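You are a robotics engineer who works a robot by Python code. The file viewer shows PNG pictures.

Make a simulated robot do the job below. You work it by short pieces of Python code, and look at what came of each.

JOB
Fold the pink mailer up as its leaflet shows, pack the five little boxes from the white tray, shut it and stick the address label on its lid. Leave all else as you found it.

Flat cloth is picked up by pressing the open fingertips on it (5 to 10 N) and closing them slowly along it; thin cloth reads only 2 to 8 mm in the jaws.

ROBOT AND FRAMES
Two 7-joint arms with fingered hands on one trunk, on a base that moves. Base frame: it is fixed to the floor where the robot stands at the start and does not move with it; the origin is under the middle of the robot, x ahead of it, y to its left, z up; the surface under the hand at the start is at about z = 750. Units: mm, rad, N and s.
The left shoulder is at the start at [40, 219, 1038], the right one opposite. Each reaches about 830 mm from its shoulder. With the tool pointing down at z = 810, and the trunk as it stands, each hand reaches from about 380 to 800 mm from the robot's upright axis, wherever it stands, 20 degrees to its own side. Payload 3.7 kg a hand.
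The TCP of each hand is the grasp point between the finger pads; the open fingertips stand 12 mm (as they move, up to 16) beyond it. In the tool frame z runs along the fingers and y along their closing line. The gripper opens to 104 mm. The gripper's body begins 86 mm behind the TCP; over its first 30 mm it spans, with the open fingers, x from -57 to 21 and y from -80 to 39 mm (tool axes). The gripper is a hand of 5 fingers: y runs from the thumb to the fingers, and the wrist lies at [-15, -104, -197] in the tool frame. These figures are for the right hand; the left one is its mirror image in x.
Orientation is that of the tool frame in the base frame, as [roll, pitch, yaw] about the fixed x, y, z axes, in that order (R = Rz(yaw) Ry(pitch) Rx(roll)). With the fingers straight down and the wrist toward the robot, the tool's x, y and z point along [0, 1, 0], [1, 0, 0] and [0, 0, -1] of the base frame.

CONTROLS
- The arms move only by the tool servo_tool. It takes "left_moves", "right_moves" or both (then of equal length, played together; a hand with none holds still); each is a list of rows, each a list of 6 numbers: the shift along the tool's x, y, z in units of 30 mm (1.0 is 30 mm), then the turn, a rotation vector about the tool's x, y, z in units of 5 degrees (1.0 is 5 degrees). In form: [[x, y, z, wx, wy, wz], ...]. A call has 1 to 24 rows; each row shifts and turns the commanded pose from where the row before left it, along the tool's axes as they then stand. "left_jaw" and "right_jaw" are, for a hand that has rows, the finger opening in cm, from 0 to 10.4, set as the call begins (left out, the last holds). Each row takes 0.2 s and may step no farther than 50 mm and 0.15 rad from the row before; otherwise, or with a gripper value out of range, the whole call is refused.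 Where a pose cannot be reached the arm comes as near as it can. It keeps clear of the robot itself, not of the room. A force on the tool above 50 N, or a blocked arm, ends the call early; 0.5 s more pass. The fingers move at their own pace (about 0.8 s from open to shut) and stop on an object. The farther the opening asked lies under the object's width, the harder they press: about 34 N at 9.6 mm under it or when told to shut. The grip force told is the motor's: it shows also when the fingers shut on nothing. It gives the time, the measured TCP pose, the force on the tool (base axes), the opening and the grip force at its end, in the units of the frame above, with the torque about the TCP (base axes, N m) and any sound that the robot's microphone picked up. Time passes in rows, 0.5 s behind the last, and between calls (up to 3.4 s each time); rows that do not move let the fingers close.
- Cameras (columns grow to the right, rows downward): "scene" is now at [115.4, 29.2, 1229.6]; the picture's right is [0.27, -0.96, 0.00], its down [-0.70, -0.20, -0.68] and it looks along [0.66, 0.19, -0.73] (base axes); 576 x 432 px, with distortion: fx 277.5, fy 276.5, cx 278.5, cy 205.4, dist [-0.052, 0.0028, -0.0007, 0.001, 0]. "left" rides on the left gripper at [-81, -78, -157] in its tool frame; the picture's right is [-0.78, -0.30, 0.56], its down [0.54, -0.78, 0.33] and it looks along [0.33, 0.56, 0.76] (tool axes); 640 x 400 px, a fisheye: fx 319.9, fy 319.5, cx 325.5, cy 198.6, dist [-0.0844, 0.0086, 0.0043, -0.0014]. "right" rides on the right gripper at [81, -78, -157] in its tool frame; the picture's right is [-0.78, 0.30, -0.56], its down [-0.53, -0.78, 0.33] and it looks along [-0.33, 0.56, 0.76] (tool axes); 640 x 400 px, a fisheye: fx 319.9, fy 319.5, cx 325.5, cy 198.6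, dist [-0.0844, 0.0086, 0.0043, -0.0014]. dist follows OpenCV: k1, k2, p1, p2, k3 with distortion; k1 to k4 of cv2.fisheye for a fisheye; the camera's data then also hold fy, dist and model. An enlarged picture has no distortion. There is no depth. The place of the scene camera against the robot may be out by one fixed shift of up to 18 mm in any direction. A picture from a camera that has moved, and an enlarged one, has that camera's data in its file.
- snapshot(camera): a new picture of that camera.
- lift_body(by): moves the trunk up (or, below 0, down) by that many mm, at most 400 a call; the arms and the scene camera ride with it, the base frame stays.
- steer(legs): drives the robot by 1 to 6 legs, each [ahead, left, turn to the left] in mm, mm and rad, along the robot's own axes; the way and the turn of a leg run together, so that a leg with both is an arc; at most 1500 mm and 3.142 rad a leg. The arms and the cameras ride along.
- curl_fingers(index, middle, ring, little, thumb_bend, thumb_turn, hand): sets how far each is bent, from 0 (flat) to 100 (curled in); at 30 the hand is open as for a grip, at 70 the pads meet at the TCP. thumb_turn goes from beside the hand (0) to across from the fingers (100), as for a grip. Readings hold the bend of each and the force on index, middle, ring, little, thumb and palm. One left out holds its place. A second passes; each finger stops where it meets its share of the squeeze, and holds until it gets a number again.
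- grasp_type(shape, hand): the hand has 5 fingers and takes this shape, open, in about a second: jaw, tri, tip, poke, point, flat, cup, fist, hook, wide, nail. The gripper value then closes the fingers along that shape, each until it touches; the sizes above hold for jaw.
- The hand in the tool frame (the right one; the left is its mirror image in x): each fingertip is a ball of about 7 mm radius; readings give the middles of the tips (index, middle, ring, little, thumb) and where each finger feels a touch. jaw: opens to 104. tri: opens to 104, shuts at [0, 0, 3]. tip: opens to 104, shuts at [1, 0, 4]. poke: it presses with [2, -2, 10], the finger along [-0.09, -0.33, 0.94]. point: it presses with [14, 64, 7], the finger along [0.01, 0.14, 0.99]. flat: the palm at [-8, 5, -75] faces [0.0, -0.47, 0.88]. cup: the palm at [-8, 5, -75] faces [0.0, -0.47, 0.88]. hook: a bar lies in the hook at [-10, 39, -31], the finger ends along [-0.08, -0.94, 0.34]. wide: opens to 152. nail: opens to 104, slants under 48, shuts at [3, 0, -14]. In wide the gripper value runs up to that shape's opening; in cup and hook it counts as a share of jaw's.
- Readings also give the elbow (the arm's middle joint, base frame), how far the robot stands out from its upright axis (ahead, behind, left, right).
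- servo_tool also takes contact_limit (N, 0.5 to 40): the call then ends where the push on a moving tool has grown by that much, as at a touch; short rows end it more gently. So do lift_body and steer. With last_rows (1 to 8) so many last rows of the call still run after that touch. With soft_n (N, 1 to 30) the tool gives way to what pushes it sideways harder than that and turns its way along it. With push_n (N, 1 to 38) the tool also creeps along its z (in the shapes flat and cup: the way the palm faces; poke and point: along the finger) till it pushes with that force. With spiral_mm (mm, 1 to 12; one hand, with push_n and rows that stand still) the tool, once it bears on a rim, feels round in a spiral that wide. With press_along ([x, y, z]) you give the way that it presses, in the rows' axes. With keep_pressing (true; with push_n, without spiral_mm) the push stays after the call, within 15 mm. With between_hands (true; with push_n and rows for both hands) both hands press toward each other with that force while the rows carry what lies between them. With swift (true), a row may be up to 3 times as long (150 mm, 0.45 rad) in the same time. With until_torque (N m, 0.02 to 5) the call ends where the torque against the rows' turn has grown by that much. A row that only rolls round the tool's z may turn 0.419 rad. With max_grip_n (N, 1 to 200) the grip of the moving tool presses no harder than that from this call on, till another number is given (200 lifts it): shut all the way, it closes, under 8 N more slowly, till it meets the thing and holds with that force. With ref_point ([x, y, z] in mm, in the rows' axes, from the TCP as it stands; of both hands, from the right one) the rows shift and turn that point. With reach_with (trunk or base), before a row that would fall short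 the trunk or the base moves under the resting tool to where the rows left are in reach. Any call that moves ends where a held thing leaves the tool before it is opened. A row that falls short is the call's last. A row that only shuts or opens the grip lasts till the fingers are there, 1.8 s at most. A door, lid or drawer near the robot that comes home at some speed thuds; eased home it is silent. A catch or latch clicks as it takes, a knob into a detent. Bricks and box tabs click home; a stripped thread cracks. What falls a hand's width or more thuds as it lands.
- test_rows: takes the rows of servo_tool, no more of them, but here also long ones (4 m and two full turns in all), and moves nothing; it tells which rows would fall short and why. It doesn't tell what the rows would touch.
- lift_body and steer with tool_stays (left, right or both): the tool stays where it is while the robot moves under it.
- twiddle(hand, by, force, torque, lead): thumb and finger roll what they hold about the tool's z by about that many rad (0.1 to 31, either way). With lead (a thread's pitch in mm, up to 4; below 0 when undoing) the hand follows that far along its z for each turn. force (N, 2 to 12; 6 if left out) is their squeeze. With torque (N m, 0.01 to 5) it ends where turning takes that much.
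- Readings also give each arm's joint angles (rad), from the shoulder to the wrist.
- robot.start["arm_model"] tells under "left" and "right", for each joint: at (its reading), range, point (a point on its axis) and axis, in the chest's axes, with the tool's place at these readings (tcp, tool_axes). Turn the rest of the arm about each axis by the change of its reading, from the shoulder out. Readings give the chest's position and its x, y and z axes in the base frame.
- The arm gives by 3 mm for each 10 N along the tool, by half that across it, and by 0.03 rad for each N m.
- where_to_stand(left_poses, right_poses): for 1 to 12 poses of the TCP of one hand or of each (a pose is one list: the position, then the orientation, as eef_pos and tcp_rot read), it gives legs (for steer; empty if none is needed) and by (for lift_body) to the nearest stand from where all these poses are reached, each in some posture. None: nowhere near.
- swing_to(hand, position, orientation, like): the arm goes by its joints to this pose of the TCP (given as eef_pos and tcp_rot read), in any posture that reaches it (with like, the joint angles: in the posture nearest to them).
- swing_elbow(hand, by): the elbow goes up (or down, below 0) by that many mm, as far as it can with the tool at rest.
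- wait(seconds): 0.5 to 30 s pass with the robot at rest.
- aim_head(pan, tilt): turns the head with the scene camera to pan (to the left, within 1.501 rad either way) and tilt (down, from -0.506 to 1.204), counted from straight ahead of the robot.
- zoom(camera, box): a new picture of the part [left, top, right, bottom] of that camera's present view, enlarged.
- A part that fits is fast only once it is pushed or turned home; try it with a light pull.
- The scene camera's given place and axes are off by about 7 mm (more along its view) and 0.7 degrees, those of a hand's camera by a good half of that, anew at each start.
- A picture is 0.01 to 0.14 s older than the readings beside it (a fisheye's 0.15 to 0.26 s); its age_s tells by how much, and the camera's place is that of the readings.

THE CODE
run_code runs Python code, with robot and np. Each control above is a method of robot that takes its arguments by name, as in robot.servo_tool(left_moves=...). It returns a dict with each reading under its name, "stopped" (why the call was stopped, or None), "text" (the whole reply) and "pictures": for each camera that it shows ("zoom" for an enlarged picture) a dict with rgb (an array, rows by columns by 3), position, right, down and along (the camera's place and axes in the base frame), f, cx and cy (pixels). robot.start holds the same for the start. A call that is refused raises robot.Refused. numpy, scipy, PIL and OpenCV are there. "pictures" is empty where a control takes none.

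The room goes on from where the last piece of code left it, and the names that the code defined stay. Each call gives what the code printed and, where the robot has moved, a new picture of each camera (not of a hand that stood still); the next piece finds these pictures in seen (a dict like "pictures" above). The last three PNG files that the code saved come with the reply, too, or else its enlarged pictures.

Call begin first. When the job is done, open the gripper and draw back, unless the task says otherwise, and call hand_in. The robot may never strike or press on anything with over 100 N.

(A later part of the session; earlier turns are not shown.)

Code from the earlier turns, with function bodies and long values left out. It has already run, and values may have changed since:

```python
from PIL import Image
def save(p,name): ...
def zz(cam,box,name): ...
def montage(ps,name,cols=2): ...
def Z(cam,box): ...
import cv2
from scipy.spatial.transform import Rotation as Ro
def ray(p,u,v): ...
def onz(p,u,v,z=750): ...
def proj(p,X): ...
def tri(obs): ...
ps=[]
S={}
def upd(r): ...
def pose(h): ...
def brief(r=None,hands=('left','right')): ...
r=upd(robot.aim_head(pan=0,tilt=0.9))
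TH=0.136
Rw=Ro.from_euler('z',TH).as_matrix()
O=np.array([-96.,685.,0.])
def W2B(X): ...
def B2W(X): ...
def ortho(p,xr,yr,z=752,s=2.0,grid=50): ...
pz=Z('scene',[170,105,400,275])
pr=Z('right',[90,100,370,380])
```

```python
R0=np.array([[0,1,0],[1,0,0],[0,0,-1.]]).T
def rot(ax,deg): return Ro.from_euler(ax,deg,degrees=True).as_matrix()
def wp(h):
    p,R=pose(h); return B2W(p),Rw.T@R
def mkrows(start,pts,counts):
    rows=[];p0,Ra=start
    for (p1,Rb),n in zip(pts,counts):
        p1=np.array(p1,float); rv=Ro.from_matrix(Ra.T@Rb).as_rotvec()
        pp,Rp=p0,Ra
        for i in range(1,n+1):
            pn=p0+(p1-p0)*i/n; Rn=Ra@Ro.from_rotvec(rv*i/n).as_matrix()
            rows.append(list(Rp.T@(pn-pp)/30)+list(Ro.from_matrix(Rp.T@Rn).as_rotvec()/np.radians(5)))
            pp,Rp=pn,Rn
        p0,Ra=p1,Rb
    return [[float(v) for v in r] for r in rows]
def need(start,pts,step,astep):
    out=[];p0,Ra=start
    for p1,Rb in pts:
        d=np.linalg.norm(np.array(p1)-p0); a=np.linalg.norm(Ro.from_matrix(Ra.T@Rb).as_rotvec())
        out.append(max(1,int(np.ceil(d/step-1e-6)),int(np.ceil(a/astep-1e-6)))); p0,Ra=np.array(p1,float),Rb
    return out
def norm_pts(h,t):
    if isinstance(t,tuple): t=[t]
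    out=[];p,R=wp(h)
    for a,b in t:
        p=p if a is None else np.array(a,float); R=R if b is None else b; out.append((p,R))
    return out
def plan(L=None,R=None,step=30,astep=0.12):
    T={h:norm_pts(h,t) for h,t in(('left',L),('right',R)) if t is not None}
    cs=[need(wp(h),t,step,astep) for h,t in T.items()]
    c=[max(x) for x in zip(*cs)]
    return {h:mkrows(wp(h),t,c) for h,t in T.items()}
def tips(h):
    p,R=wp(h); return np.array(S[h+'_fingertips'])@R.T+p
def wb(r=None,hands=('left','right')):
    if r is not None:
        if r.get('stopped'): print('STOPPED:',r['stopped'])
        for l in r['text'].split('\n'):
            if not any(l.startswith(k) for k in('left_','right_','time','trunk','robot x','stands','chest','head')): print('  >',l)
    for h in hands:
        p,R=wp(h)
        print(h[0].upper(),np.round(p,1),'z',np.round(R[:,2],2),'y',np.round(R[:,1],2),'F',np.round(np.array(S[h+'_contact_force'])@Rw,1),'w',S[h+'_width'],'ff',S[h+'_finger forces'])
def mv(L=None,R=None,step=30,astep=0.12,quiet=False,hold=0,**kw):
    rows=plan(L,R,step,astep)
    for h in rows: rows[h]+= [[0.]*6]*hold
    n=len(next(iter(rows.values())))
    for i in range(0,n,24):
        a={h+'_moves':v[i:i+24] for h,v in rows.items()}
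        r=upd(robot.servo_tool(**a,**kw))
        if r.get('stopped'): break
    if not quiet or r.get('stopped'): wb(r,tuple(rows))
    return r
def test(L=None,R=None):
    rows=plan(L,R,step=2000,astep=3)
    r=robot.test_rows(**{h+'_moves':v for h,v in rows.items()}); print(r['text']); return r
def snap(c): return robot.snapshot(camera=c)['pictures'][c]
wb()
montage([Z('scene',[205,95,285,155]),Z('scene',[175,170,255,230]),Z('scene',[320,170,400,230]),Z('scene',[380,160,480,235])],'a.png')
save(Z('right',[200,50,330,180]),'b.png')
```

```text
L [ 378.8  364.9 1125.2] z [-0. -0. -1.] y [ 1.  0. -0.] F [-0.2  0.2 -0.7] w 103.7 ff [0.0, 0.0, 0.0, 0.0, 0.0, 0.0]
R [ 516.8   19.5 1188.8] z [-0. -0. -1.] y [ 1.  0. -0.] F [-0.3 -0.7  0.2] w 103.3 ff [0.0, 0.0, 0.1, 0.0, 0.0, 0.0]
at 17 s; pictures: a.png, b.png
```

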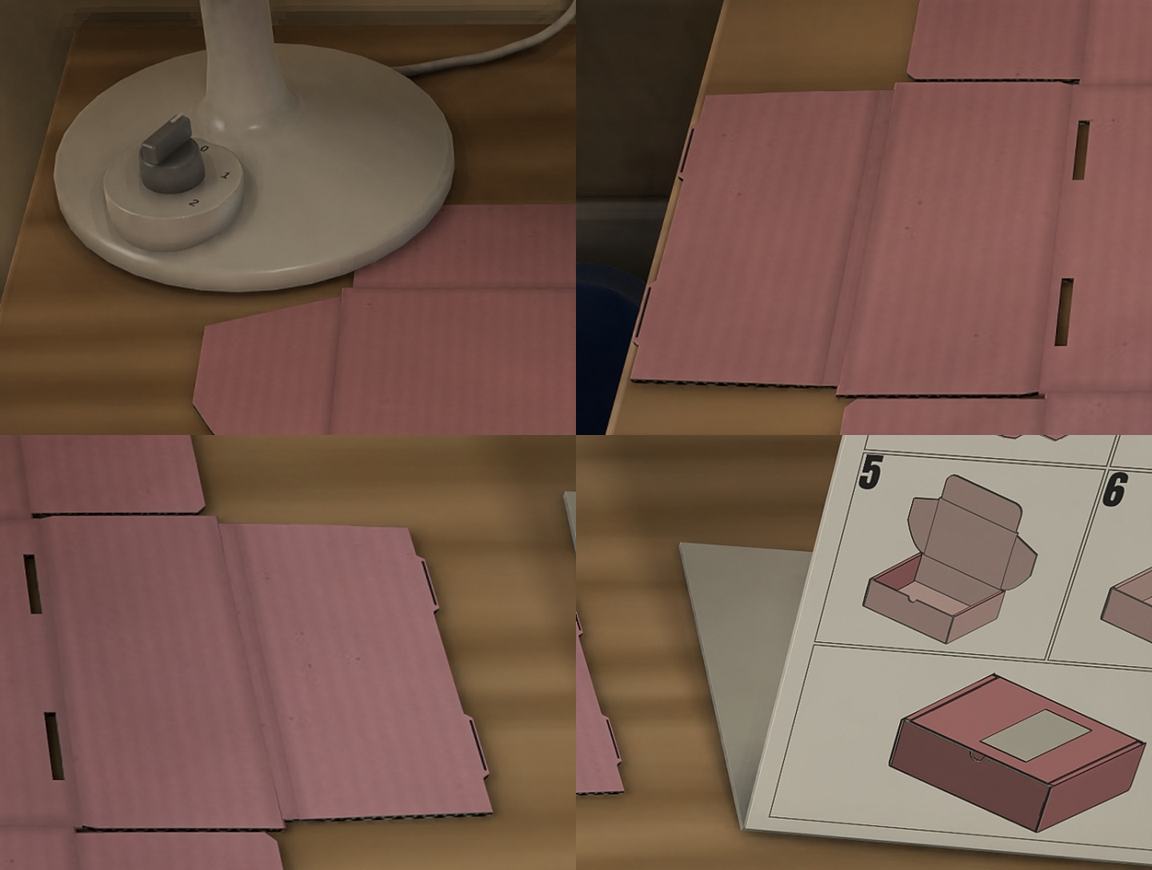

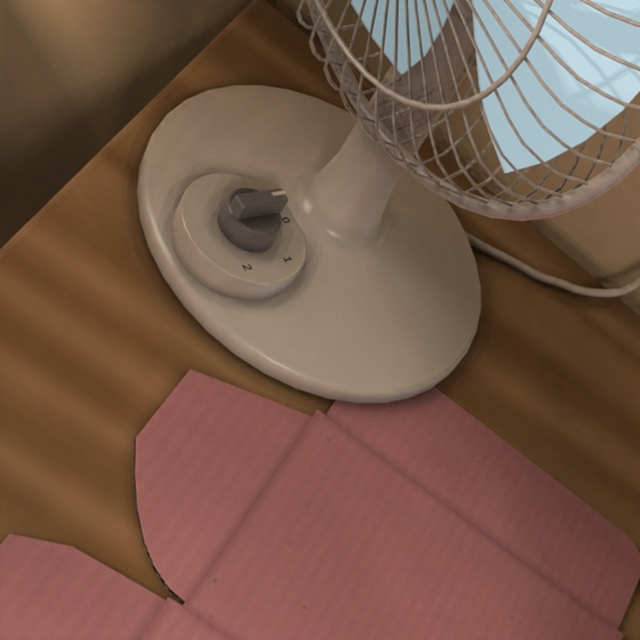

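```python
sc=snap('scene'); lc=snap('left'); rc=snap('right')
def oz(p,u,v,z=752): return B2W(onz(p,u,v,z))
def triw(obs):
    X,e=tri(obs); return B2W(X),e
print('wall',oz(sc,58,425,0),oz(sc,90,330,0),oz(sc,130,208,0))
print('table back',oz(sc,215,104),oz(sc,400,100))
print('leaflet',oz(sc,400,178),oz(sc,408,229),triw([(sc,437,110),(rc,500,300)]))
print('fan hub',triw([(sc,213,52),(rc,283,18)]), 'fan base',oz(sc,240,134),oz(sc,268,116))
robot.aim_head(pan=1.3,tilt=0.5); a=snap('scene'); upd(robot.aim_head(pan=0,tilt=0.9)); save(a,'a.png')
print(B2W(S['left_elbow']),B2W(S['right_elbow']))
test(L=((500,170,950),R0),R=((500,-170,950),R0))
```

```text
wall [ 58.001 894.11    0.   ] [434.681 901.675   0.   ] [1174.678  946.092    0.   ]
table back [1130.887  262.324  752.   ] [1170.21 -503.12  752.  ]
leaflet [ 715.85  -376.278  752.   ] [ 524.728 -346.36   752.   ] (array([ 613.595, -321.522, 1100.491]), [37.8, 37.8])
fan hub (array([ 920.576,  177.86 , 1047.47 ]), [9.6, 9.6]) fan base [932.92  142.236 752.   ] [1045.3     44.516  752.   ]
[  75.264  537.458 1172.3  ] [ 348.917 -255.97  1264.3  ]
every row is in reach
left fingertips at the last pose, as now bent (base frame): [[434.0, 923.0, 949.0], [433.0, 940.0, 948.0], [432.0, 957.0, 952.0], [426.0, 971.0, 971.0], [317.0, 913.0, 949.0]]
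right fingertips at the last pose, as now bent (base frame): [[479.0, 598.0, 948.0], [482.0, 581.0, 947.0], [485.0, 564.0, 951.0], [485.0, 549.0, 970.0], [364.0, 576.0, 949.0]]
at 21 s; pictures: scene, a.png
```

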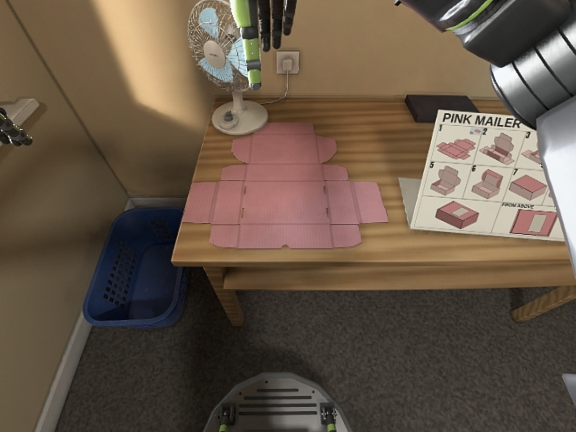

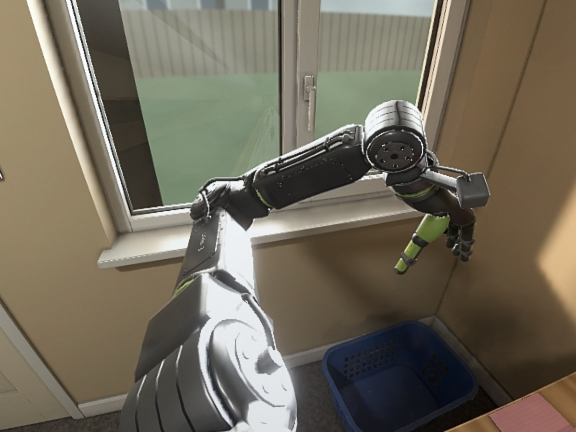

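```python
mv(L=((480,200,960),R0),R=((480,-150,960),R0))
print(B2W(S['left_elbow']),B2W(S['right_elbow']),S['left_joint angles'],S['right_joint angles'],S['chest position'])
```

```text
> left joints allow a turn about the tool's z of: [3.84, -1.92]
  > right joints allow a turn about the tool's z of: [5.236, -0.698]
L [480.8 199.9 963. ] z [-0. -0. -1.] y [ 1.  0. -0.] F [ 0.2 -0.   0.7] w 103.7 ff [0.0, 0.1, 0.0, 0.0, 0.1, 0.1]
R [ 480.3 -150.7  960.8] z [-0. -0. -1.] y [ 1.  0. -0.] F [-1.  -0.8 -0.5] w 103.3 ff [0.0, 0.0, 0.0, 0.0, 0.0, 0.1]
[ 219.591  431.209 1034.9  ] [ 265.151 -438.095 1141.7  ] [0.808, 0.771, -0.717, 2.117, 0.679, -1.655, 0.876] [1.37, 0.831, -1.429, 2.101, -2.307, 1.435, -1.861] [-94.2, 685.3, 1186.8]
at 24 s; pictures: scene, right, left
```

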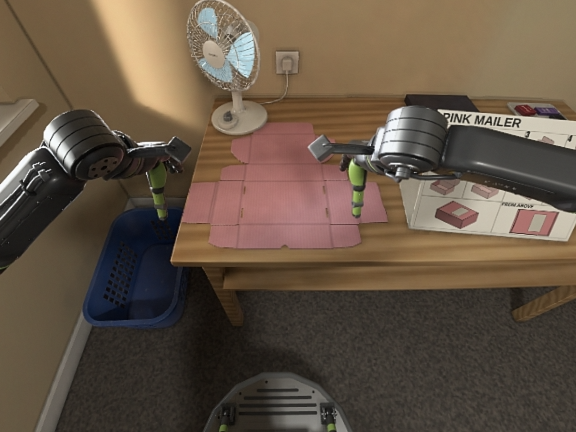

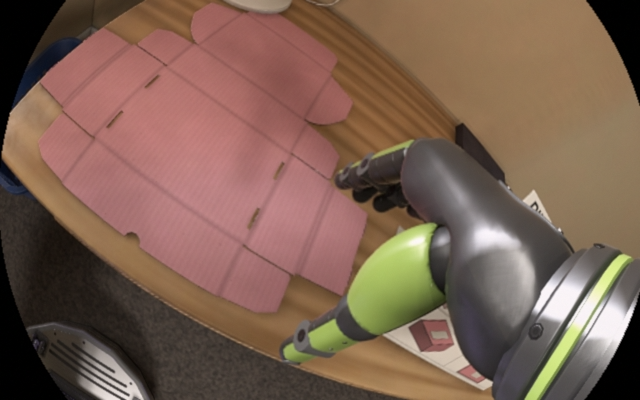

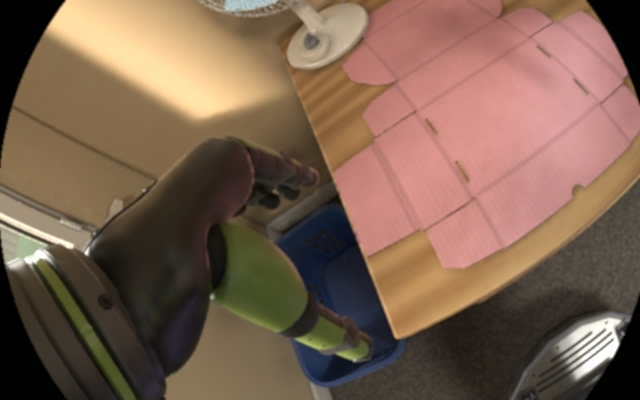

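```python
views=[]
def grab(cams):
    for c in cams:
        p=snap(c); views.append((c,p))
grab(['scene','left','right'])
for Lp,Rp in [(((540,170,880),rot('z',-25)@R0),((540,-170,880),rot('z',25)@R0)),
              (((600,150,930),rot('z',30)@R0),((600,-150,930),rot('z',-30)@R0)),
              (((520,130,900),rot('y',-25)@R0),((520,-130,900),rot('y',-25)@R0)),
              (((600,120,960),rot('z',-50)@R0),((600,-120,960),rot('z',50)@R0)),
              (((620,160,1000),rot('y',15)@R0),((620,-160,1000),rot('y',15)@R0))]:
    r=mv(L=Lp,R=Rp); 
    if r['stopped']: break
    upd(robot.wait(seconds=0.5))
    print(B2W(S['left_elbow']),B2W(S['right_elbow']))
    grab(['left','right'])
montage([cv2.resize(p['rgb'],(384,240)) for c,p in views],'a.png',cols=4)
```

```text
> left joints allow a turn about the tool's z of: [2.269, -1.396]
  > right joints allow a turn about the tool's z of: [3.316, -0.175]
L [538.4 170.9 880.4] z [ 0.  0. -1.] y [ 0.91 -0.42  0.  ] F [-0.5  0.2  0.1] w 103.7 ff [0.0, 0.1, 0.1, 0.1, 0.1, 0.0]
R [ 540.4 -169.   880.6] z [ 0. -0. -1.] y [0.91 0.42 0.  ] F [-0.1  0.4  0.4] w 103.5 ff [0.1, 0.0, 0.0, 0.1, 0.1, 0.0]
[ 227.081  410.704 1017.   ] [ 253.749 -444.71  1120.4  ]
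  > left joints allow a turn about the tool's z of: [2.269, -1.396]
  > right joints allow a turn about the tool's z of: [1.396, -1.047]
L [600.6 148.2 927.5] z [-0. -0. -1.] y [ 0.87  0.5  -0.  ] F [-0.2 -0.5 -0.2] w 103.7 ff [0.0, 0.1, 0.0, 0.1, 0.0, 0.0]
R [ 599.1 -150.2  929.9] z [-0.    0.01 -1.  ] y [ 0.87 -0.5  -0.01] F [0.5 0.  0.9] w 103.5 ff [0.0, 0.0, 0.0, 0.1, 0.0, 0.0]
[ 303.545  303.447 1027.6  ] [ 323.133 -351.456 1123.4  ]
  > right hand out of reach, approached as far as the arm can: row 6 (row 6: joint 3, 5 at its end (1 is at the shoulder); short by 7.0 mm and 0.052 rad)
  > left joints allow a turn about the tool's z of: [4.712, -1.571]
  > right joints allow a turn about the tool's z of: [5.061, 0.0]
L [519.8 131.7 900.3] z [ 0.42  0.01 -0.91] y [0.91 0.   0.42] F [-0.2 -0.5 -0.2] w 103.7 ff [0.0, 0.0, 0.1, 0.1, 0.0, 0.0]
R [ 528.7 -130.6  902.5] z [ 0.39 -0.02 -0.92] y [ 0.92 -0.04  0.39] F [0.1 0.2 0.3] w 103.5 ff [0.0, 0.0, 0.0, 0.0, 0.0, 0.1]
[206.58  402.508 988.3  ] [ 330.427 -317.33  1272.9  ]
  > right hand out of reach, approached as far as the arm can: row 9 (row 9: joint 7 at its end (1 is at the shoulder); short by 10.0 mm and 0.105 rad)
  > left joints allow a turn about the tool's z of: [1.047, -2.618]
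  > right joints allow a turn about the tool's z of: [0.0, 0.0]
L [599.8 119.6 961.5] z [ 0.  0. -1.] y [ 0.64 -0.77  0.  ] F [-0.7 -0.3 -0.8] w 103.7 ff [0.1, 0.0, 0.0, 0.0, 0.0, 0.1]
R [ 587.5 -123.9  951.6] z [ 0.06  0.03 -1.  ] y [0.74 0.67 0.06] F [ 0.4 -0.1  0.4] w 103.5 ff [0.0, 0.1, 0.0, 0.0, 0.1, 0.0]
[ 304.523  372.552 1105.8  ] [ 301.415 -400.262 1235.8  ]
  > left joints allow a turn about the tool's z of: [1.222, -1.222]
  > right joints allow a turn about the tool's z of: [1.222, -0.349]
L [621.2 159.8 998.1] z [-0.26 -0.01 -0.97] y [ 0.97  0.   -0.26] F [-0.5 -0.7 -0.8] w 103.7 ff [0.0, 0.1, 0.1, 0.1, 0.0, 0.1]
R [ 619.7 -160.1 1001.2] z [-0.26  0.   -0.97] y [ 0.97  0.   -0.26] F [-0.9 -0.6 -0.3] w 103.5 ff [0.0, 0.0, 0.0, 0.1, 0.1, 0.1]
[ 332.772  337.802 1149.   ] [ 326.509 -336.374 1273.4  ]
at 39 s; pictures: scene, right, left, a.png
```

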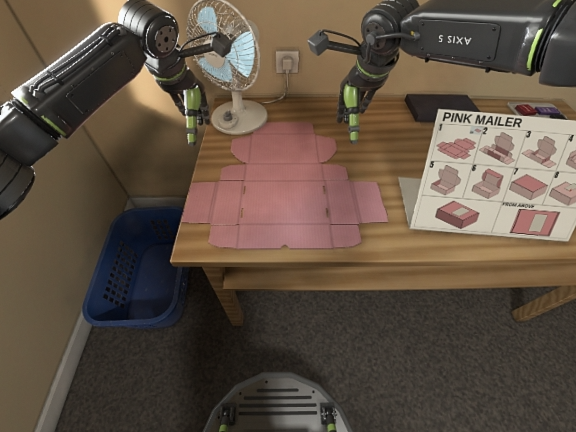

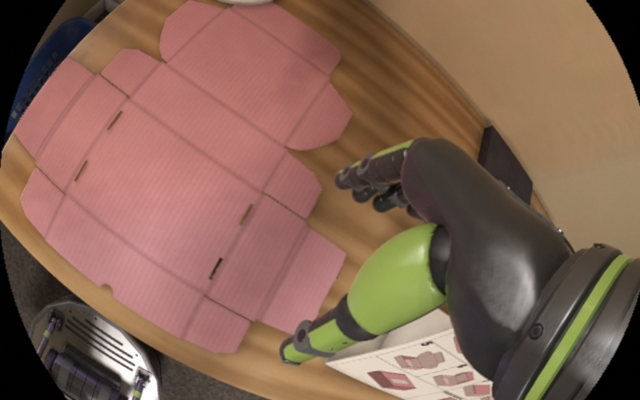

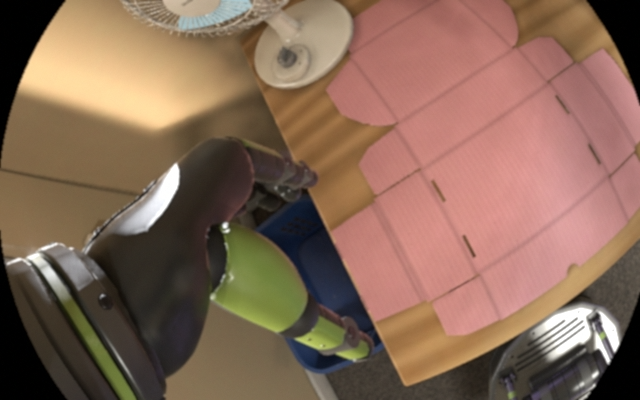

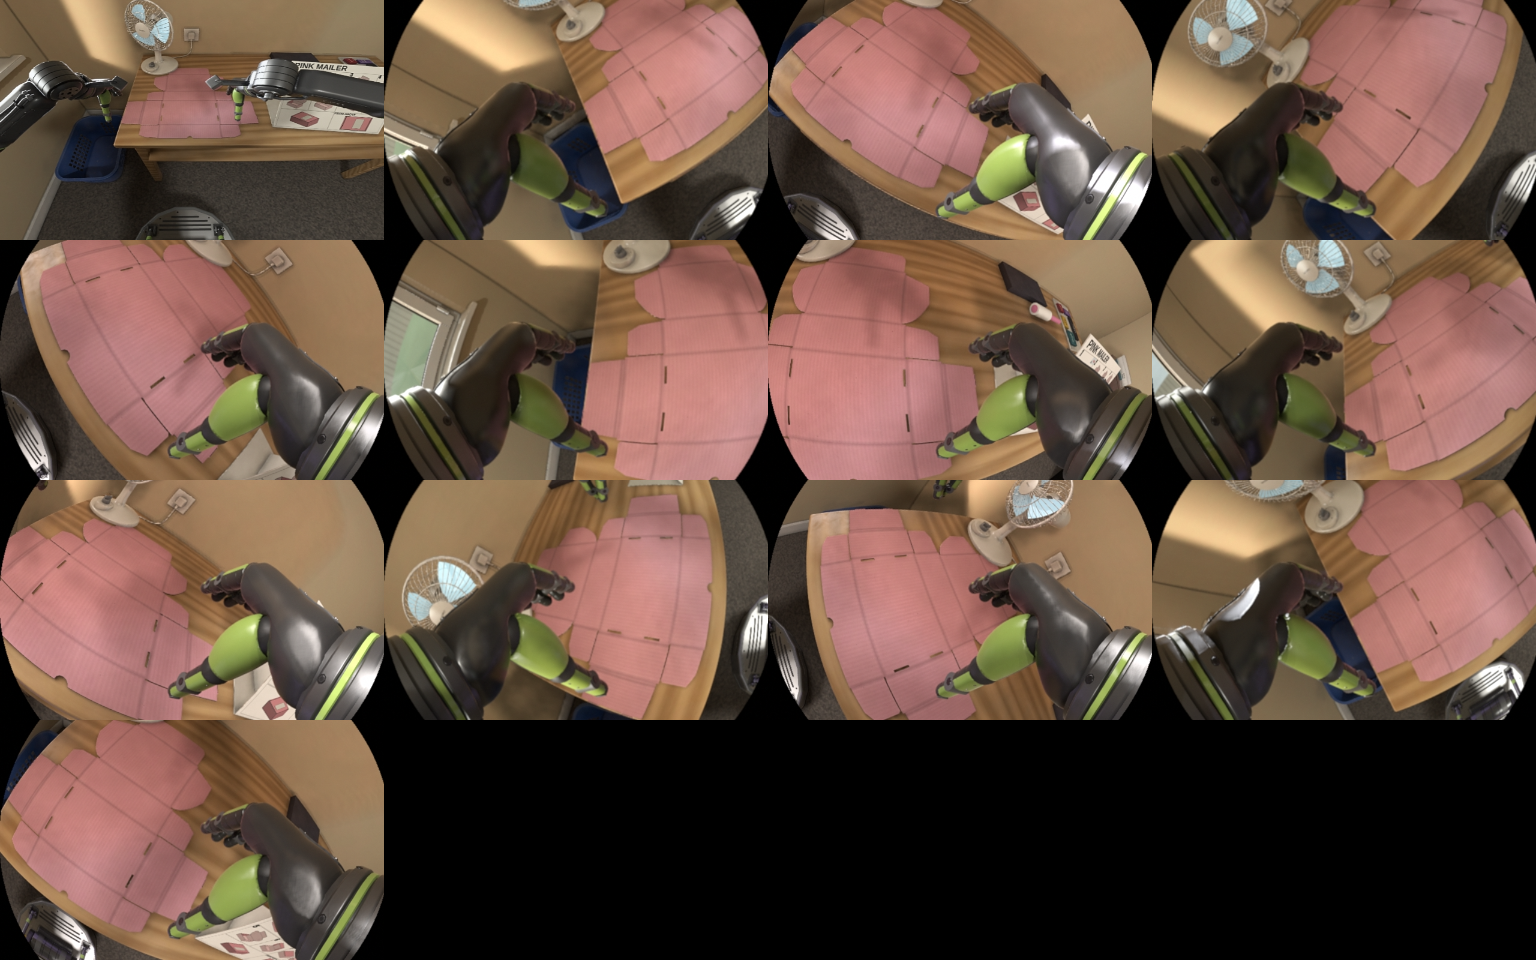

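```python
def swing(h,p,R,like=None):
    kw={} if like is None else {'like':[float(x) for x in like]}
    r=upd(robot.swing_to(hand=h,position=[float(x) for x in W2B(p)],orientation=[float(x) for x in Ro.from_matrix(Rw@R).as_euler('xyz')],**kw)); wb(r,(h,)); print(S[h+'_joint angles'],B2W(S[h+'_elbow'])); return r
mv(L=((430,330,1100),R0),R=((430,-120,1180),R0))
print(S['left_joint angles'],S['right_joint angles'])
swing('right',(430,-150,1180),R0,like=[0.9,0.9,-0.7,2.1,0.7,-1.6,0.85])
```

```text
> left joints allow a turn about the tool's z of: [3.316, -2.443]
  > right joints allow a turn about the tool's z of: [2.443, -0.873]
L [ 428.7  330.3 1102.3] z [-0.  0. -1.] y [ 1.  0. -0.] F [0.5 0.3 0. ] w 103.7 ff [0.0, 0.0, 0.1, 0.0, 0.1, 0.0]
R [ 429.4 -117.6 1181.5] z [-0. -0. -1.] y [ 1. -0. -0.] F [ 0.1 -0.4  0.3] w 103.5 ff [0.1, 0.1, 0.0, 0.0, 0.0, 0.0]
[1.367, 1.349, -0.925, 2.14, 1.326, -1.501, 0.738] [2.515, 0.665, -1.988, 2.051, -1.461, 1.269, -1.82]
R [ 428.  -150.5 1179.5] z [-0.  0. -1.] y [ 1.  0. -0.] F [-0.5  0.4  0.4] w 103.5 ff [0.0, 0.0, 0.0, 0.0, 0.0, 0.0]
[1.808, 0.775, -1.147, 2.08, 1.379, -1.824, 1.227] [ 271.966 -425.906 1256.7  ]
at 47 s; pictures: scene, right, left
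```

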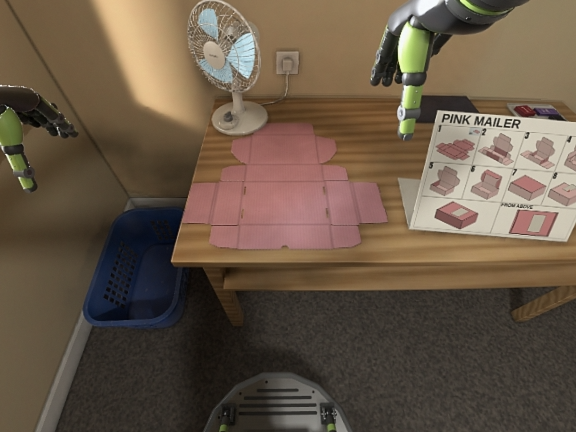

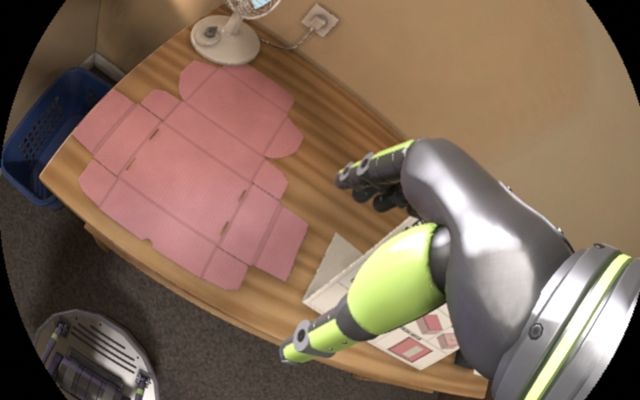

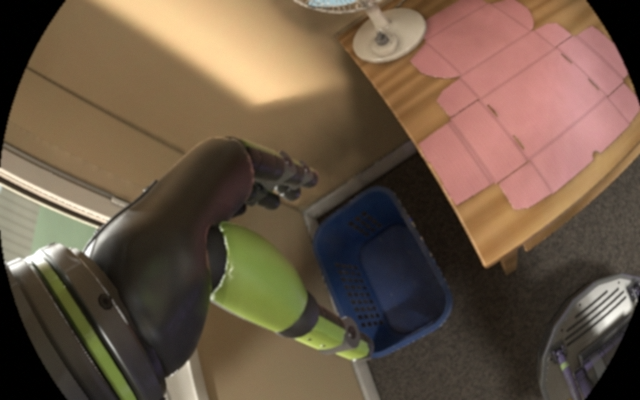

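```python
grab(['left','right'])
for pan,tilt in [(0.5,0.9),(-0.5,0.9),(0,0.5),(0,1.15),(0,0.85)]:
    upd(robot.aim_head(pan=pan,tilt=tilt)); upd(robot.wait(seconds=0.5)); 
    p=snap('scene'); uv=proj(p,W2B([[980,280,752],[980,-330,752],[450,280,752],[450,-330,752]]))
    bx=[max(0,uv[:,0].min()),max(0,uv[:,1].min()),min(575,uv[:,0].max()),min(431,uv[:,1].max())]
    views.append(('scene',Z('scene',bx)))
XR,YR,SS=(400,1020),(-360,330),2.0
def feat(im):
    im=im.astype(np.float32)+5
    a=(im[...,2]-im[...,1])/(im.sum(2))   # pink vs wood
    g=np.log(im[...,0]); g=g-cv2.GaussianBlur(g,(0,0),12)
    return np.dstack([cv2.GaussianBlur(a*6,(0,0),1.5),cv2.GaussianBlur(g,(0,0),1.5)]).astype(np.float32)
ref=ortho(views[-1][1],XR,YR,s=SS,grid=0); Fr=feat(ref)
fp=[(662,102),(578,102),(662,-134),(578,-134),(470,-15),(466,107),(466,-138),(480,181),(482,-213),(538,183),(540,-215),(700,184),(703,-216),(757,181),(760,-213),(777,100),(778,-131),(900,164),(904,-196),(548,-298),(696,-298),(930,-129),(545,262),(693,262)]
def topx(x,y): return (YR[1]-y)*SS,(XR[1]-x)*SS
obs=[]
for vi,(c,p) in enumerate(views):
    im=ortho(p,XR,YR,s=SS,grid=0); F=feat(im); n=0
    for fi,(x,y) in enumerate(fp):
        u,v=[int(t) for t in topx(x,y)]; h=44; m=50
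        if min(u,v)-h-m<0: continue
        T=Fr[v-h:v+h,u-h:u+h]; Wn=F[v-h-m:v+h+m,u-h-m:u+h+m]
        res=cv2.matchTemplate(Wn,T,cv2.TM_CCOEFF_NORMED); _,mx,_,loc=cv2.minMaxLoc(res)
        if mx>0.75 and 0<loc[0]<2*m and 0<loc[1]<2*m:
            X=W2B([x-(loc[1]-m)/SS,y-(loc[0]-m)/SS,752.]); d=X-p['position']; d/=np.linalg.norm(d)
            Rc=np.array([p['right'],p['down'],p['along']])
            obs.append((vi,fi,Rc@d)); n+=1
    print(vi,c,n,end='; ')
from scipy.optimize import least_squares
cams=['scene','left','right']
def resid(z,raw=False):
    P=z[19:].reshape(-1,2); out=[]
    for vi,fi,dc in obs:
        c,p=views[vi]; k=cams.index(c); t=z[k*6:k*6+3]; w=z[k*6+3:k*6+6]
        Rc=np.array([p['right'],p['down'],p['along']]).T
        o=p['position']+Rc@t; d=Rc@(Ro.from_rotvec(w/1000).apply(dc))
        X=W2B([P[fi,0],P[fi,1],z[18]]); e=np.cross(X-o,d); out.append(e)
    if raw: return np.array(out)
    return np.concatenate([np.ravel(out),z[0:3]/12,z[3:6]/12,z[6:9]/4,z[9:12]/7,z[12:15]/4,z[15:18]/7,(P-np.array(fp)).ravel()/100])
z0=np.concatenate([np.zeros(18),[752],np.array(fp,float).ravel()])
sol=least_squares(resid,z0,loss='soft_l1'); z=sol.x
print(); print(z[:18].reshape(3,6),z[18]); print(np.round(z[19:].reshape(-1,2),1).tolist())
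e=np.linalg.norm(resid(z,True),axis=1); print(np.median(e),np.percentile(e,90))
```

```text
0 scene 23; 1 left 18; 2 right 21; 3 left 15; 4 right 18; 5 left 9; 6 right 14; 7 left 19; 8 right 17; 9 left 20; 10 right 18; 11 left 18; 12 right 21; 13 left 16; 14 right 23; 15 scene 23; 16 scene 24; 17 scene 24; 18 scene 24; 19 scene 24; 
[[ 9.852  2.719  8.431  3.294  0.221 14.175]
 [ 1.08   1.902  2.471 -6.051  3.441  3.064]
 [-4.757 -1.536  1.587 -3.423  1.873  0.112]] 751.4019607928872
[[664.7, 91.4], [581.5, 92.3], [660.7, -142.3], [577.3, -141.3], [472.2, -22.6], [470.1, 98.1], [466.2, -143.8], [485.3, 171.8], [481.2, -218.3], [543.0, 172.8], [538.8, -220.9], [704.0, 172.6], [699.4, -223.6], [760.7, 169.1], [756.2, -221.0], [779.0, 88.2], [775.3, -140.6], [902.4, 150.8], [899.6, -206.2], [545.0, -302.8], [691.6, -304.2], [926.4, -140.2], [550.8, 251.9], [699.2, 250.3]]
1.0480255979408204 2.249952742165706
at 57 s; pictures: scene, 094_zoom.png, 098_zoom.png, 102_zoom.png
```

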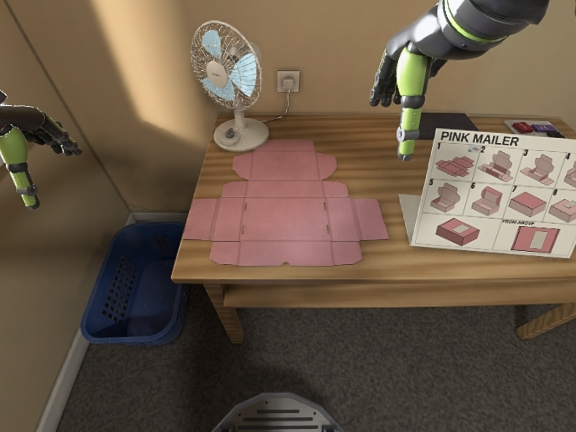

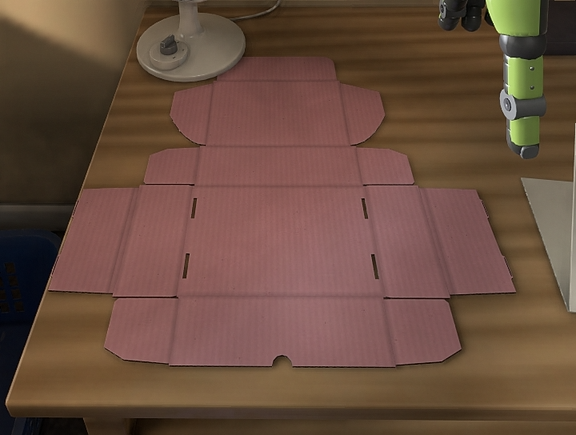

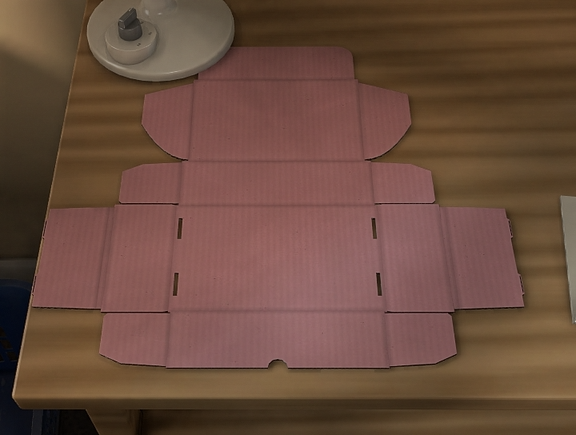

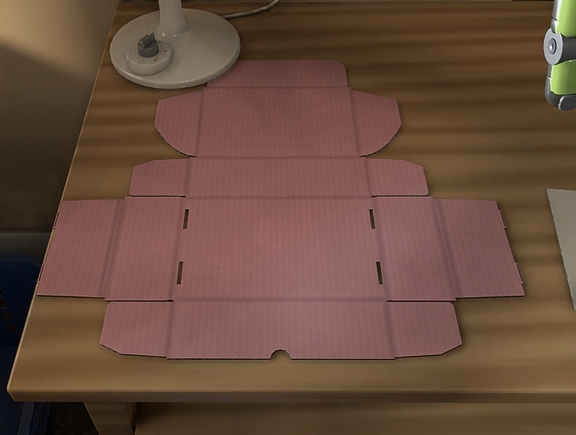

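```python
CAL={c:(z[k*6:k*6+3].copy(),z[k*6+3:k*6+6].copy()) for k,c in enumerate(cams)}
def fix(c,p):
    p=dict(p); t,w=CAL[c]; Rc=np.array([p['right'],p['down'],p['along']]).T
    p['position']=np.array(p['position'])+Rc@t; Rn=Rc@Ro.from_rotvec(w/1000).as_matrix()
    p['right'],p['down'],p['along']=Rn[:,0],Rn[:,1],Rn[:,2]; return p
def snap(c): return fix(c,robot.snapshot(camera=c)['pictures'][c])
def Z(cam,box): return fix(cam,robot.zoom(camera=cam,box=[int(b) for b in box])['pictures']['zoom'])
def ZW(cam,X,rad):
    p=snap(cam); X=np.array(X,float); uv=proj(p,W2B(X))[0]; d=np.linalg.norm(W2B(X)-p['position']); r=max(rad/d*p['f'],20)
    H,Wd=p['rgb'].shape[:2]; ry=r*0.75
    u=np.clip(uv[0],min(r,Wd/2),max(Wd-r,Wd/2)); v=np.clip(uv[1],min(ry,H/2),max(H-ry,H/2))
    return Z(cam,[max(0,u-r),max(0,v-ry),min(Wd,u+r),min(H,v+ry)])
def shape(h,s):
    r=upd(robot.grasp_type(shape=s,hand=h)); return r
def curl(h,**k):
    r=upd(robot.curl_fingers(hand=h,**k)); 
    if r['stopped']: print(r['stopped'])
    return r
# right hand turned so that the scene camera sees it from the side
mv(L=((430,330,1100),R0),R=((520,-40,1000),rot('z',80)@R0))
upd(robot.aim_head(pan=0,tilt=0.75))
ps=[]
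for s in ['jaw','tip','nail','poke','point','flat','hook','wide','tri']:
    shape('right',s); print(s,S['right_bend'],S['right_fingertips'],S['right_width'])
    p,R=wp('right'); ps.append(ZW('scene',p+[0,-10,55],150))
montage([cv2.resize(p['rgb'],(480,360)) for p in ps],'a.png',cols=3)
```

```text
> left joints allow a turn about the tool's z of: [3.316, -2.443]
  > right joints allow a turn about the tool's z of: [3.665, -1.396]
L [ 430.2  330.  1099.2] z [-0.  0. -1.] y [ 1.  0. -0.] F [ 0.5  0.6 -0.4] w 103.7 ff [0.0, 0.0, 0.0, 0.0, 0.1, 0.1]
R [ 523.3  -40.3 1002.1] z [ 0.  0. -1.] y [0.17 0.98 0.  ] F [ 0.6  0.5 -0.2] w 103.5 ff [0.0, 0.1, 0.0, 0.0, 0.1, 0.1]
jaw [30.0, 30.0, 30.0, 30.0, 30.0, 97.0] [[6.7, 58.1, 2.7], [-10.6, 58.4, 3.5], [-27.6, 59.4, 0.1], [-42.5, 57.6, -19.1], [-1.1, -58.5, 2.1]] 103.5
tip [31.0, 90.0, 92.0, 93.0, 30.0, 97.0] [[-0.5, 56.2, 3.0], [-8.2, -3.2, -43.3], [-25.0, -8.6, -50.6], [-36.4, -9.7, -57.7], [-1.1, -58.5, 2.1]] 101.4
nail [31.0, 93.0, 95.0, 96.0, 30.0, 97.0] [[-0.5, 56.2, 3.0], [-9.0, -4.7, -47.3], [-24.9, -7.4, -55.0], [-37.3, -8.3, -60.4], [-0.4, -59.5, 1.9]] 101.4
poke [65.0, 90.0, 92.0, 93.0, 100.0, 94.0] [[1.1, 6.9, 5.1], [-8.8, -2.9, -42.3], [-25.2, -7.7, -49.6], [-39.6, -8.6, -57.2], [11.2, 0.6, -37.8]] 0.0
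point [26.0, 97.0, 98.0, 97.0, 100.0, 60.0] [[13.7, 61.0, 0.7], [-9.7, -9.0, -52.0], [-24.8, -9.6, -59.4], [-39.5, -10.9, -61.9], [17.5, 34.8, -27.9]] 0.0
flat [2.0, 6.0, 4.0, 12.0, 34.0, 9.0] [[10.9, 93.9, -21.6], [-10.9, 98.3, -12.1], [-32.2, 92.9, -17.7], [-54.6, 69.2, -30.1], [40.7, 57.0, -47.4]] 96.0
hook [58.0, 50.0, 54.0, 63.0, 75.0, 12.0] [[8.7, 34.0, -15.9], [-9.5, 39.9, -9.1], [-28.0, 34.3, -14.1], [-48.8, 25.0, -29.1], [48.5, 49.4, -42.8]] 40.1
wide [15.0, 18.0, 17.0, 3.0, 1.0, 81.0] [[5.7, 82.0, -14.2], [-10.1, 79.7, -13.2], [-27.9, 78.4, -13.9], [-45.9, 75.5, -34.3], [5.0, -77.2, -10.7]] 128.1
tri [30.0, 29.0, 91.0, 92.0, 33.0, 97.0] [[8.9, 59.8, 2.7], [-9.7, 60.4, 5.0], [-25.6, -7.6, -48.7], [-37.4, -8.0, -55.3], [0.6, -60.6, 1.8]] 98.5
at 71 s; pictures: scene, right, a.png
```

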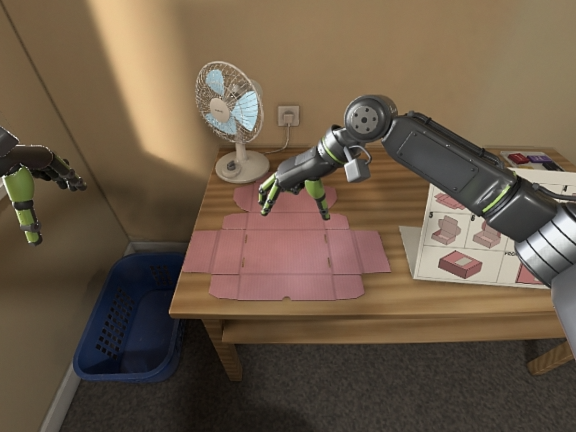

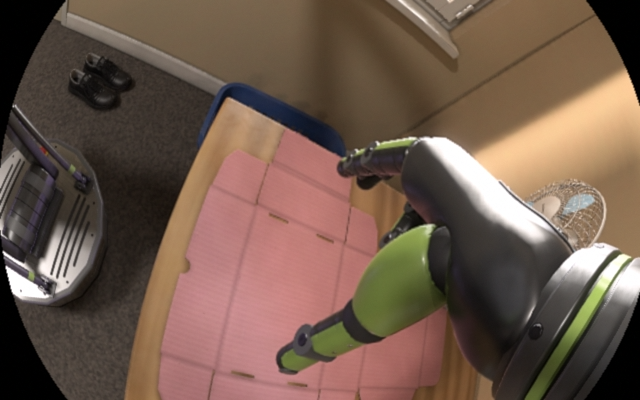

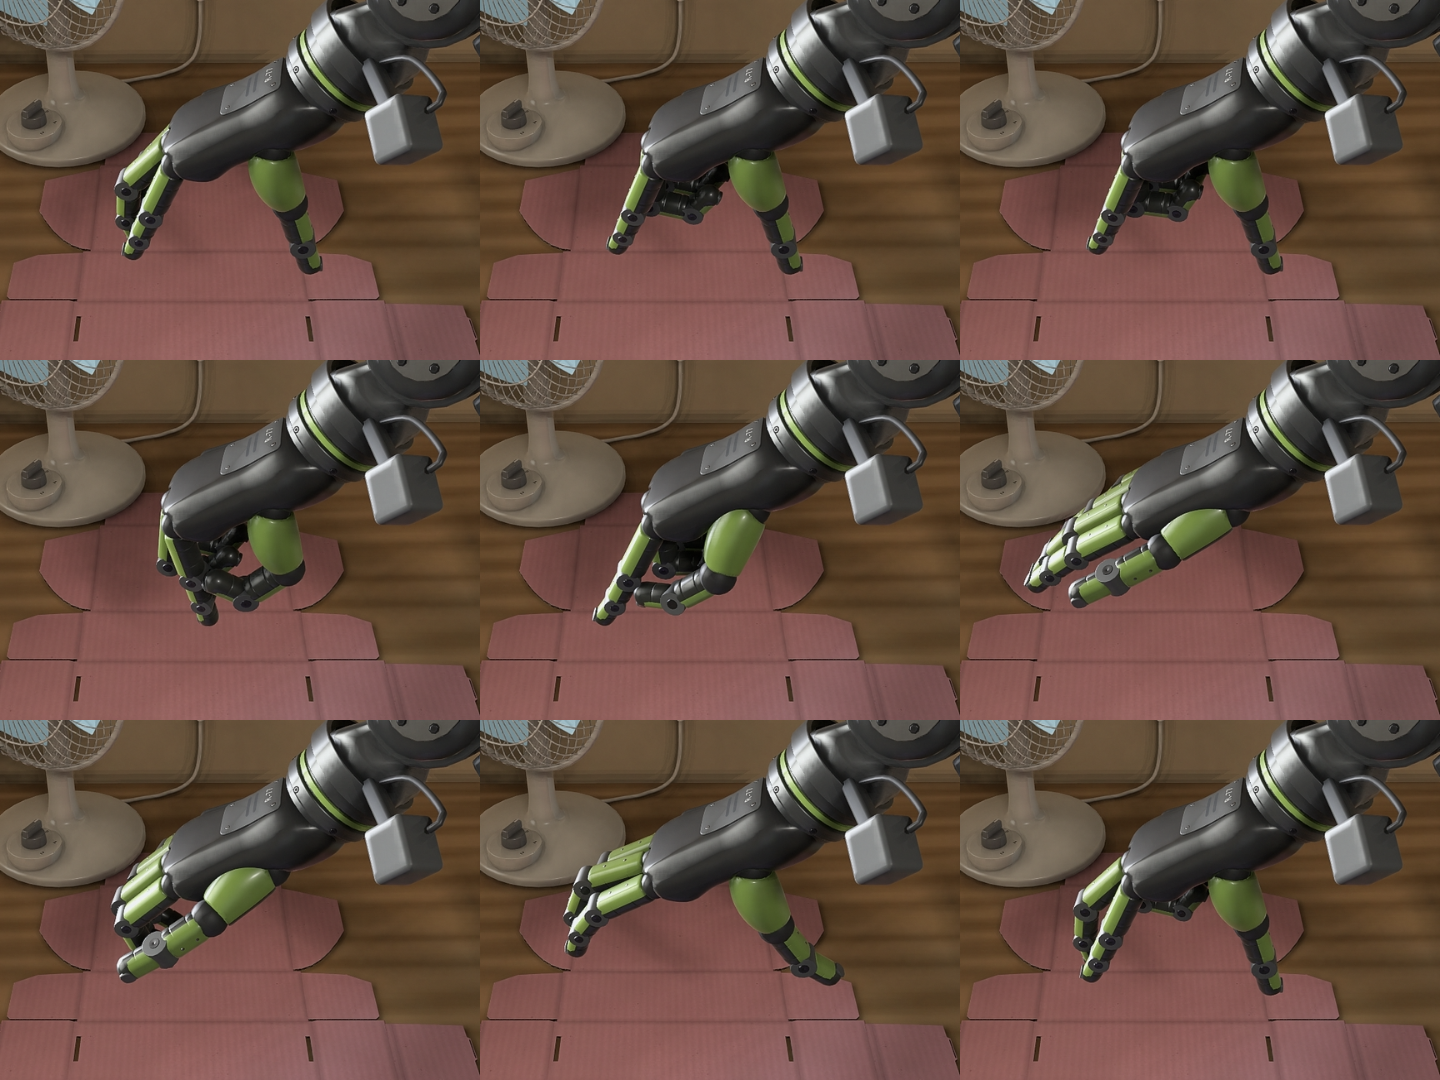

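```python
def jaw(h,cm,n=3,**kw):
    r=upd(robot.servo_tool(**{h+'_moves':[[0]*6]*n,h+'_jaw':cm},**kw)); return r
shape('right','nail')
upd(robot.aim_head(pan=0,tilt=0.75))
mv(R=((520,-40,1080),rot('y',20)@rot('z',85)@R0))
ps=[]
for cm in [6,4.8,4,3,1.5,0]:
    jaw('right',cm); print(cm,S['right_bend'],S['right_fingertips'],S['right_width'])
    p,R=wp('right'); ps.append(ZW('scene',p+R@[0,0,-25],75))
montage(ps,'a.png',cols=3)
```

```text
> right joints allow a turn about the tool's z of: [2.793, -0.524]
R [ 520.   -39.7 1079.5] z [-0.34 -0.01 -0.94] y [ 0.08  1.   -0.04] F [0.1 0.4 0.2] w 101.2 ff [0.0, 0.1, 0.1, 0.1, 0.0, 0.1]
6 [50.0, 93.0, 95.0, 96.0, 38.0, 100.0] [[0.5, 35.9, -4.6], [-9.3, -3.9, -47.4], [-25.9, -6.9, -54.5], [-35.2, -7.3, -61.3], [-0.2, -37.7, -6.4]] 60.2
4.8 [60.0, 93.0, 95.0, 96.0, 38.0, 100.0] [[0.7, 31.2, -14.5], [-9.3, -3.9, -47.4], [-25.9, -6.9, -54.5], [-37.0, -8.4, -61.5], [0.5, -32.1, -14.0]] 47.4
4 [65.0, 93.0, 95.0, 96.0, 43.0, 100.0] [[0.9, 26.7, -13.6], [-9.3, -3.9, -47.4], [-25.9, -6.9, -54.5], [-37.0, -8.4, -61.5], [2.6, -28.3, -15.5]] 40.1
3 [71.0, 93.0, 95.0, 96.0, 50.0, 100.0] [[2.1, 22.4, -13.9], [-9.3, -3.9, -47.4], [-25.9, -6.9, -54.5], [-35.7, -7.5, -60.7], [2.1, -23.3, -15.4]] 30.1
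1.5 [73.0, 93.0, 95.0, 96.0, 50.0, 100.0] [[2.5, 13.8, -12.7], [-9.3, -3.9, -47.4], [-25.9, -6.9, -54.5], [-37.4, -7.1, -62.1], [1.4, -15.1, -14.1]] 13.9
0 [77.0, 95.0, 97.0, 98.0, 51.0, 100.0] [[5.1, 3.7, -13.6], [-8.4, -4.8, -49.7], [-24.7, -7.3, -58.6], [-35.9, -8.4, -64.0], [2.9, -6.1, -15.0]] 0.0
at 83 s; pictures: scene, right, a.png
```

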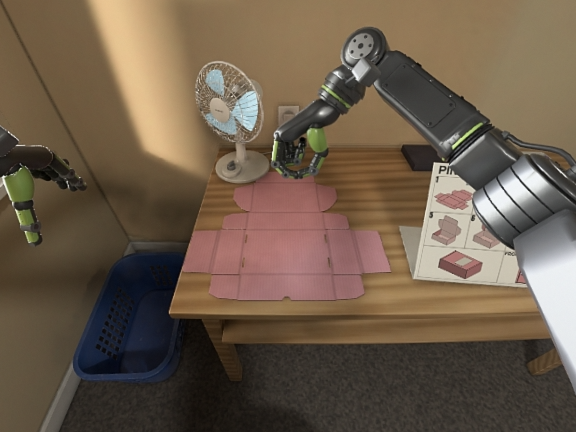

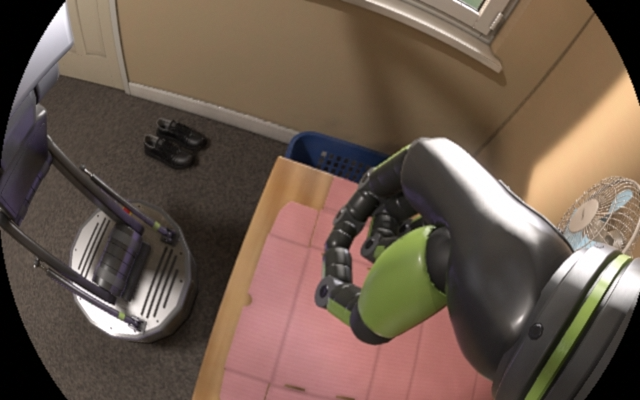

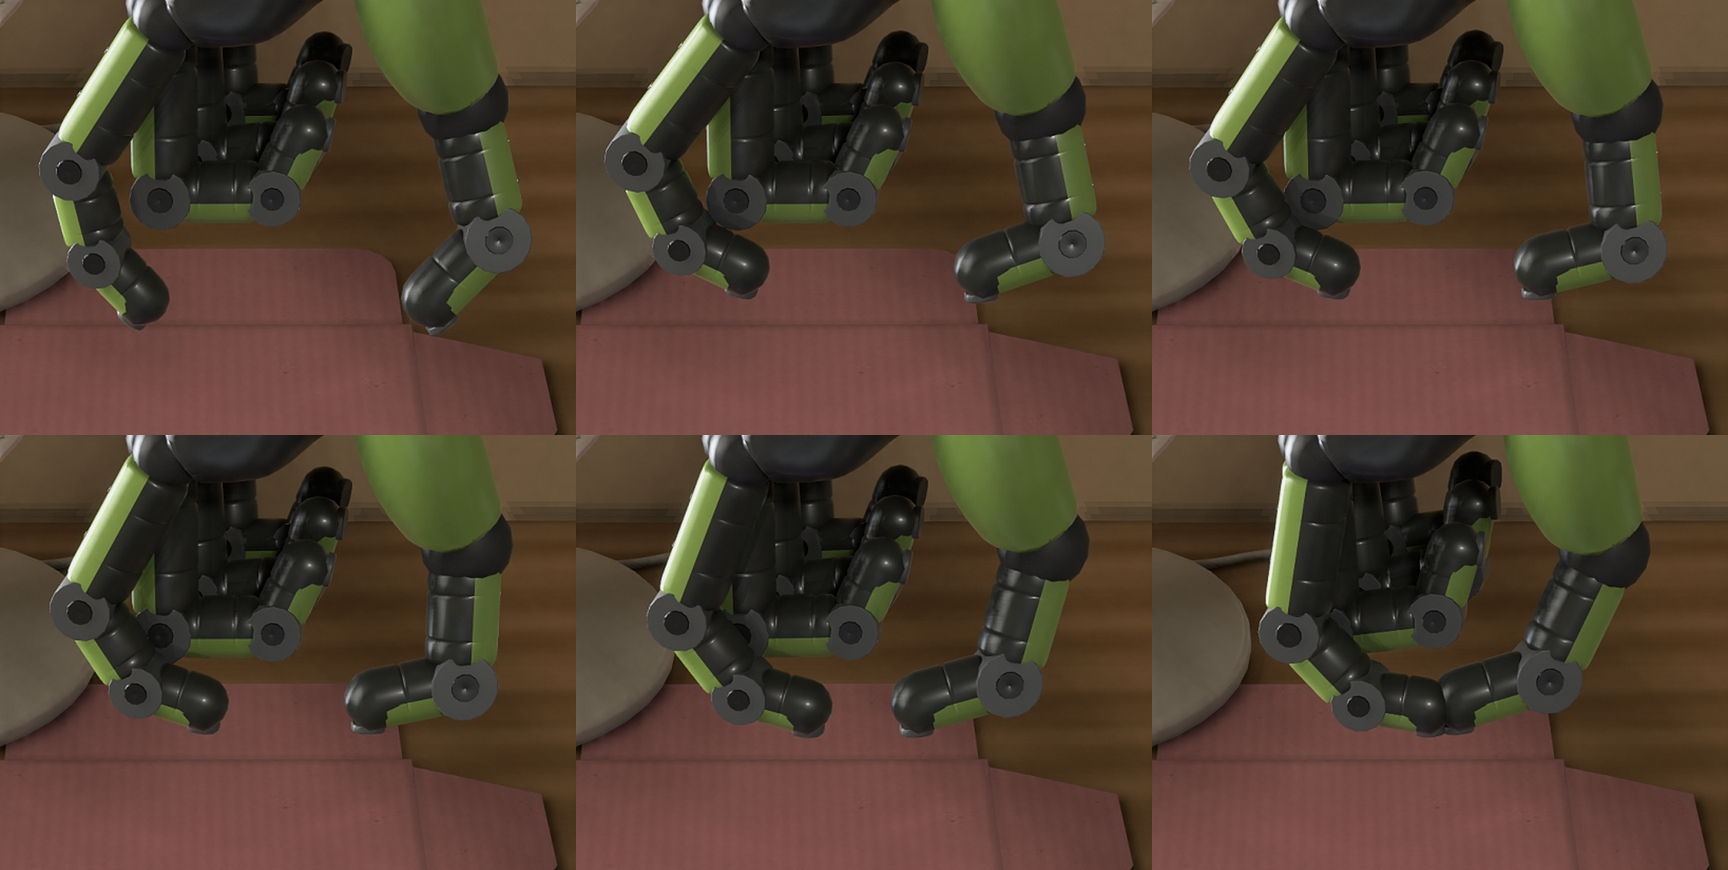

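```python
shape('right','jaw')
mv(L=((480,250,1000),R0),R=((480,-150,1100),R0))
upd(robot.aim_head(pan=0,tilt=0.8))
pz=ZW('scene',(680,-30,752),370)
Image.fromarray(ortho(pz,(400,1050),(-400,300),s=1.7)).save('a.png')
f1=ZW('scene',(980,150,930),300); f2=ZW('left',(980,150,930),300); f3=ZW('right',(980,150,930),300)
montage([f1,f2,f3],'b.png',cols=3); print(f1['rgb'].shape,f2['rgb'].shape,f3['rgb'].shape)
```

```text
> left joints allow a turn about the tool's z of: [3.665, -2.443]
  > right joints allow a turn about the tool's z of: [2.443, -3.491]
L [ 477.4  250.4 1000.7] z [-0.  0. -1.] y [ 1.  0. -0.] F [0.7 0.  0. ] w 103.7 ff [0.0, 0.0, 0.0, 0.0, 0.1, 0.0]
R [ 478.7 -149.7 1100.7] z [ 0.  0. -1.] y [ 1. -0.  0.] F [-0.7  0.3  0.1] w 96.3 ff [0.1, 0.1, 0.0, 0.0, 0.0, 0.0]
(435, 576, 3) (640, 640, 3) (640, 640, 3)
at 93 s; pictures: scene, right, left, a.png, b.png
```

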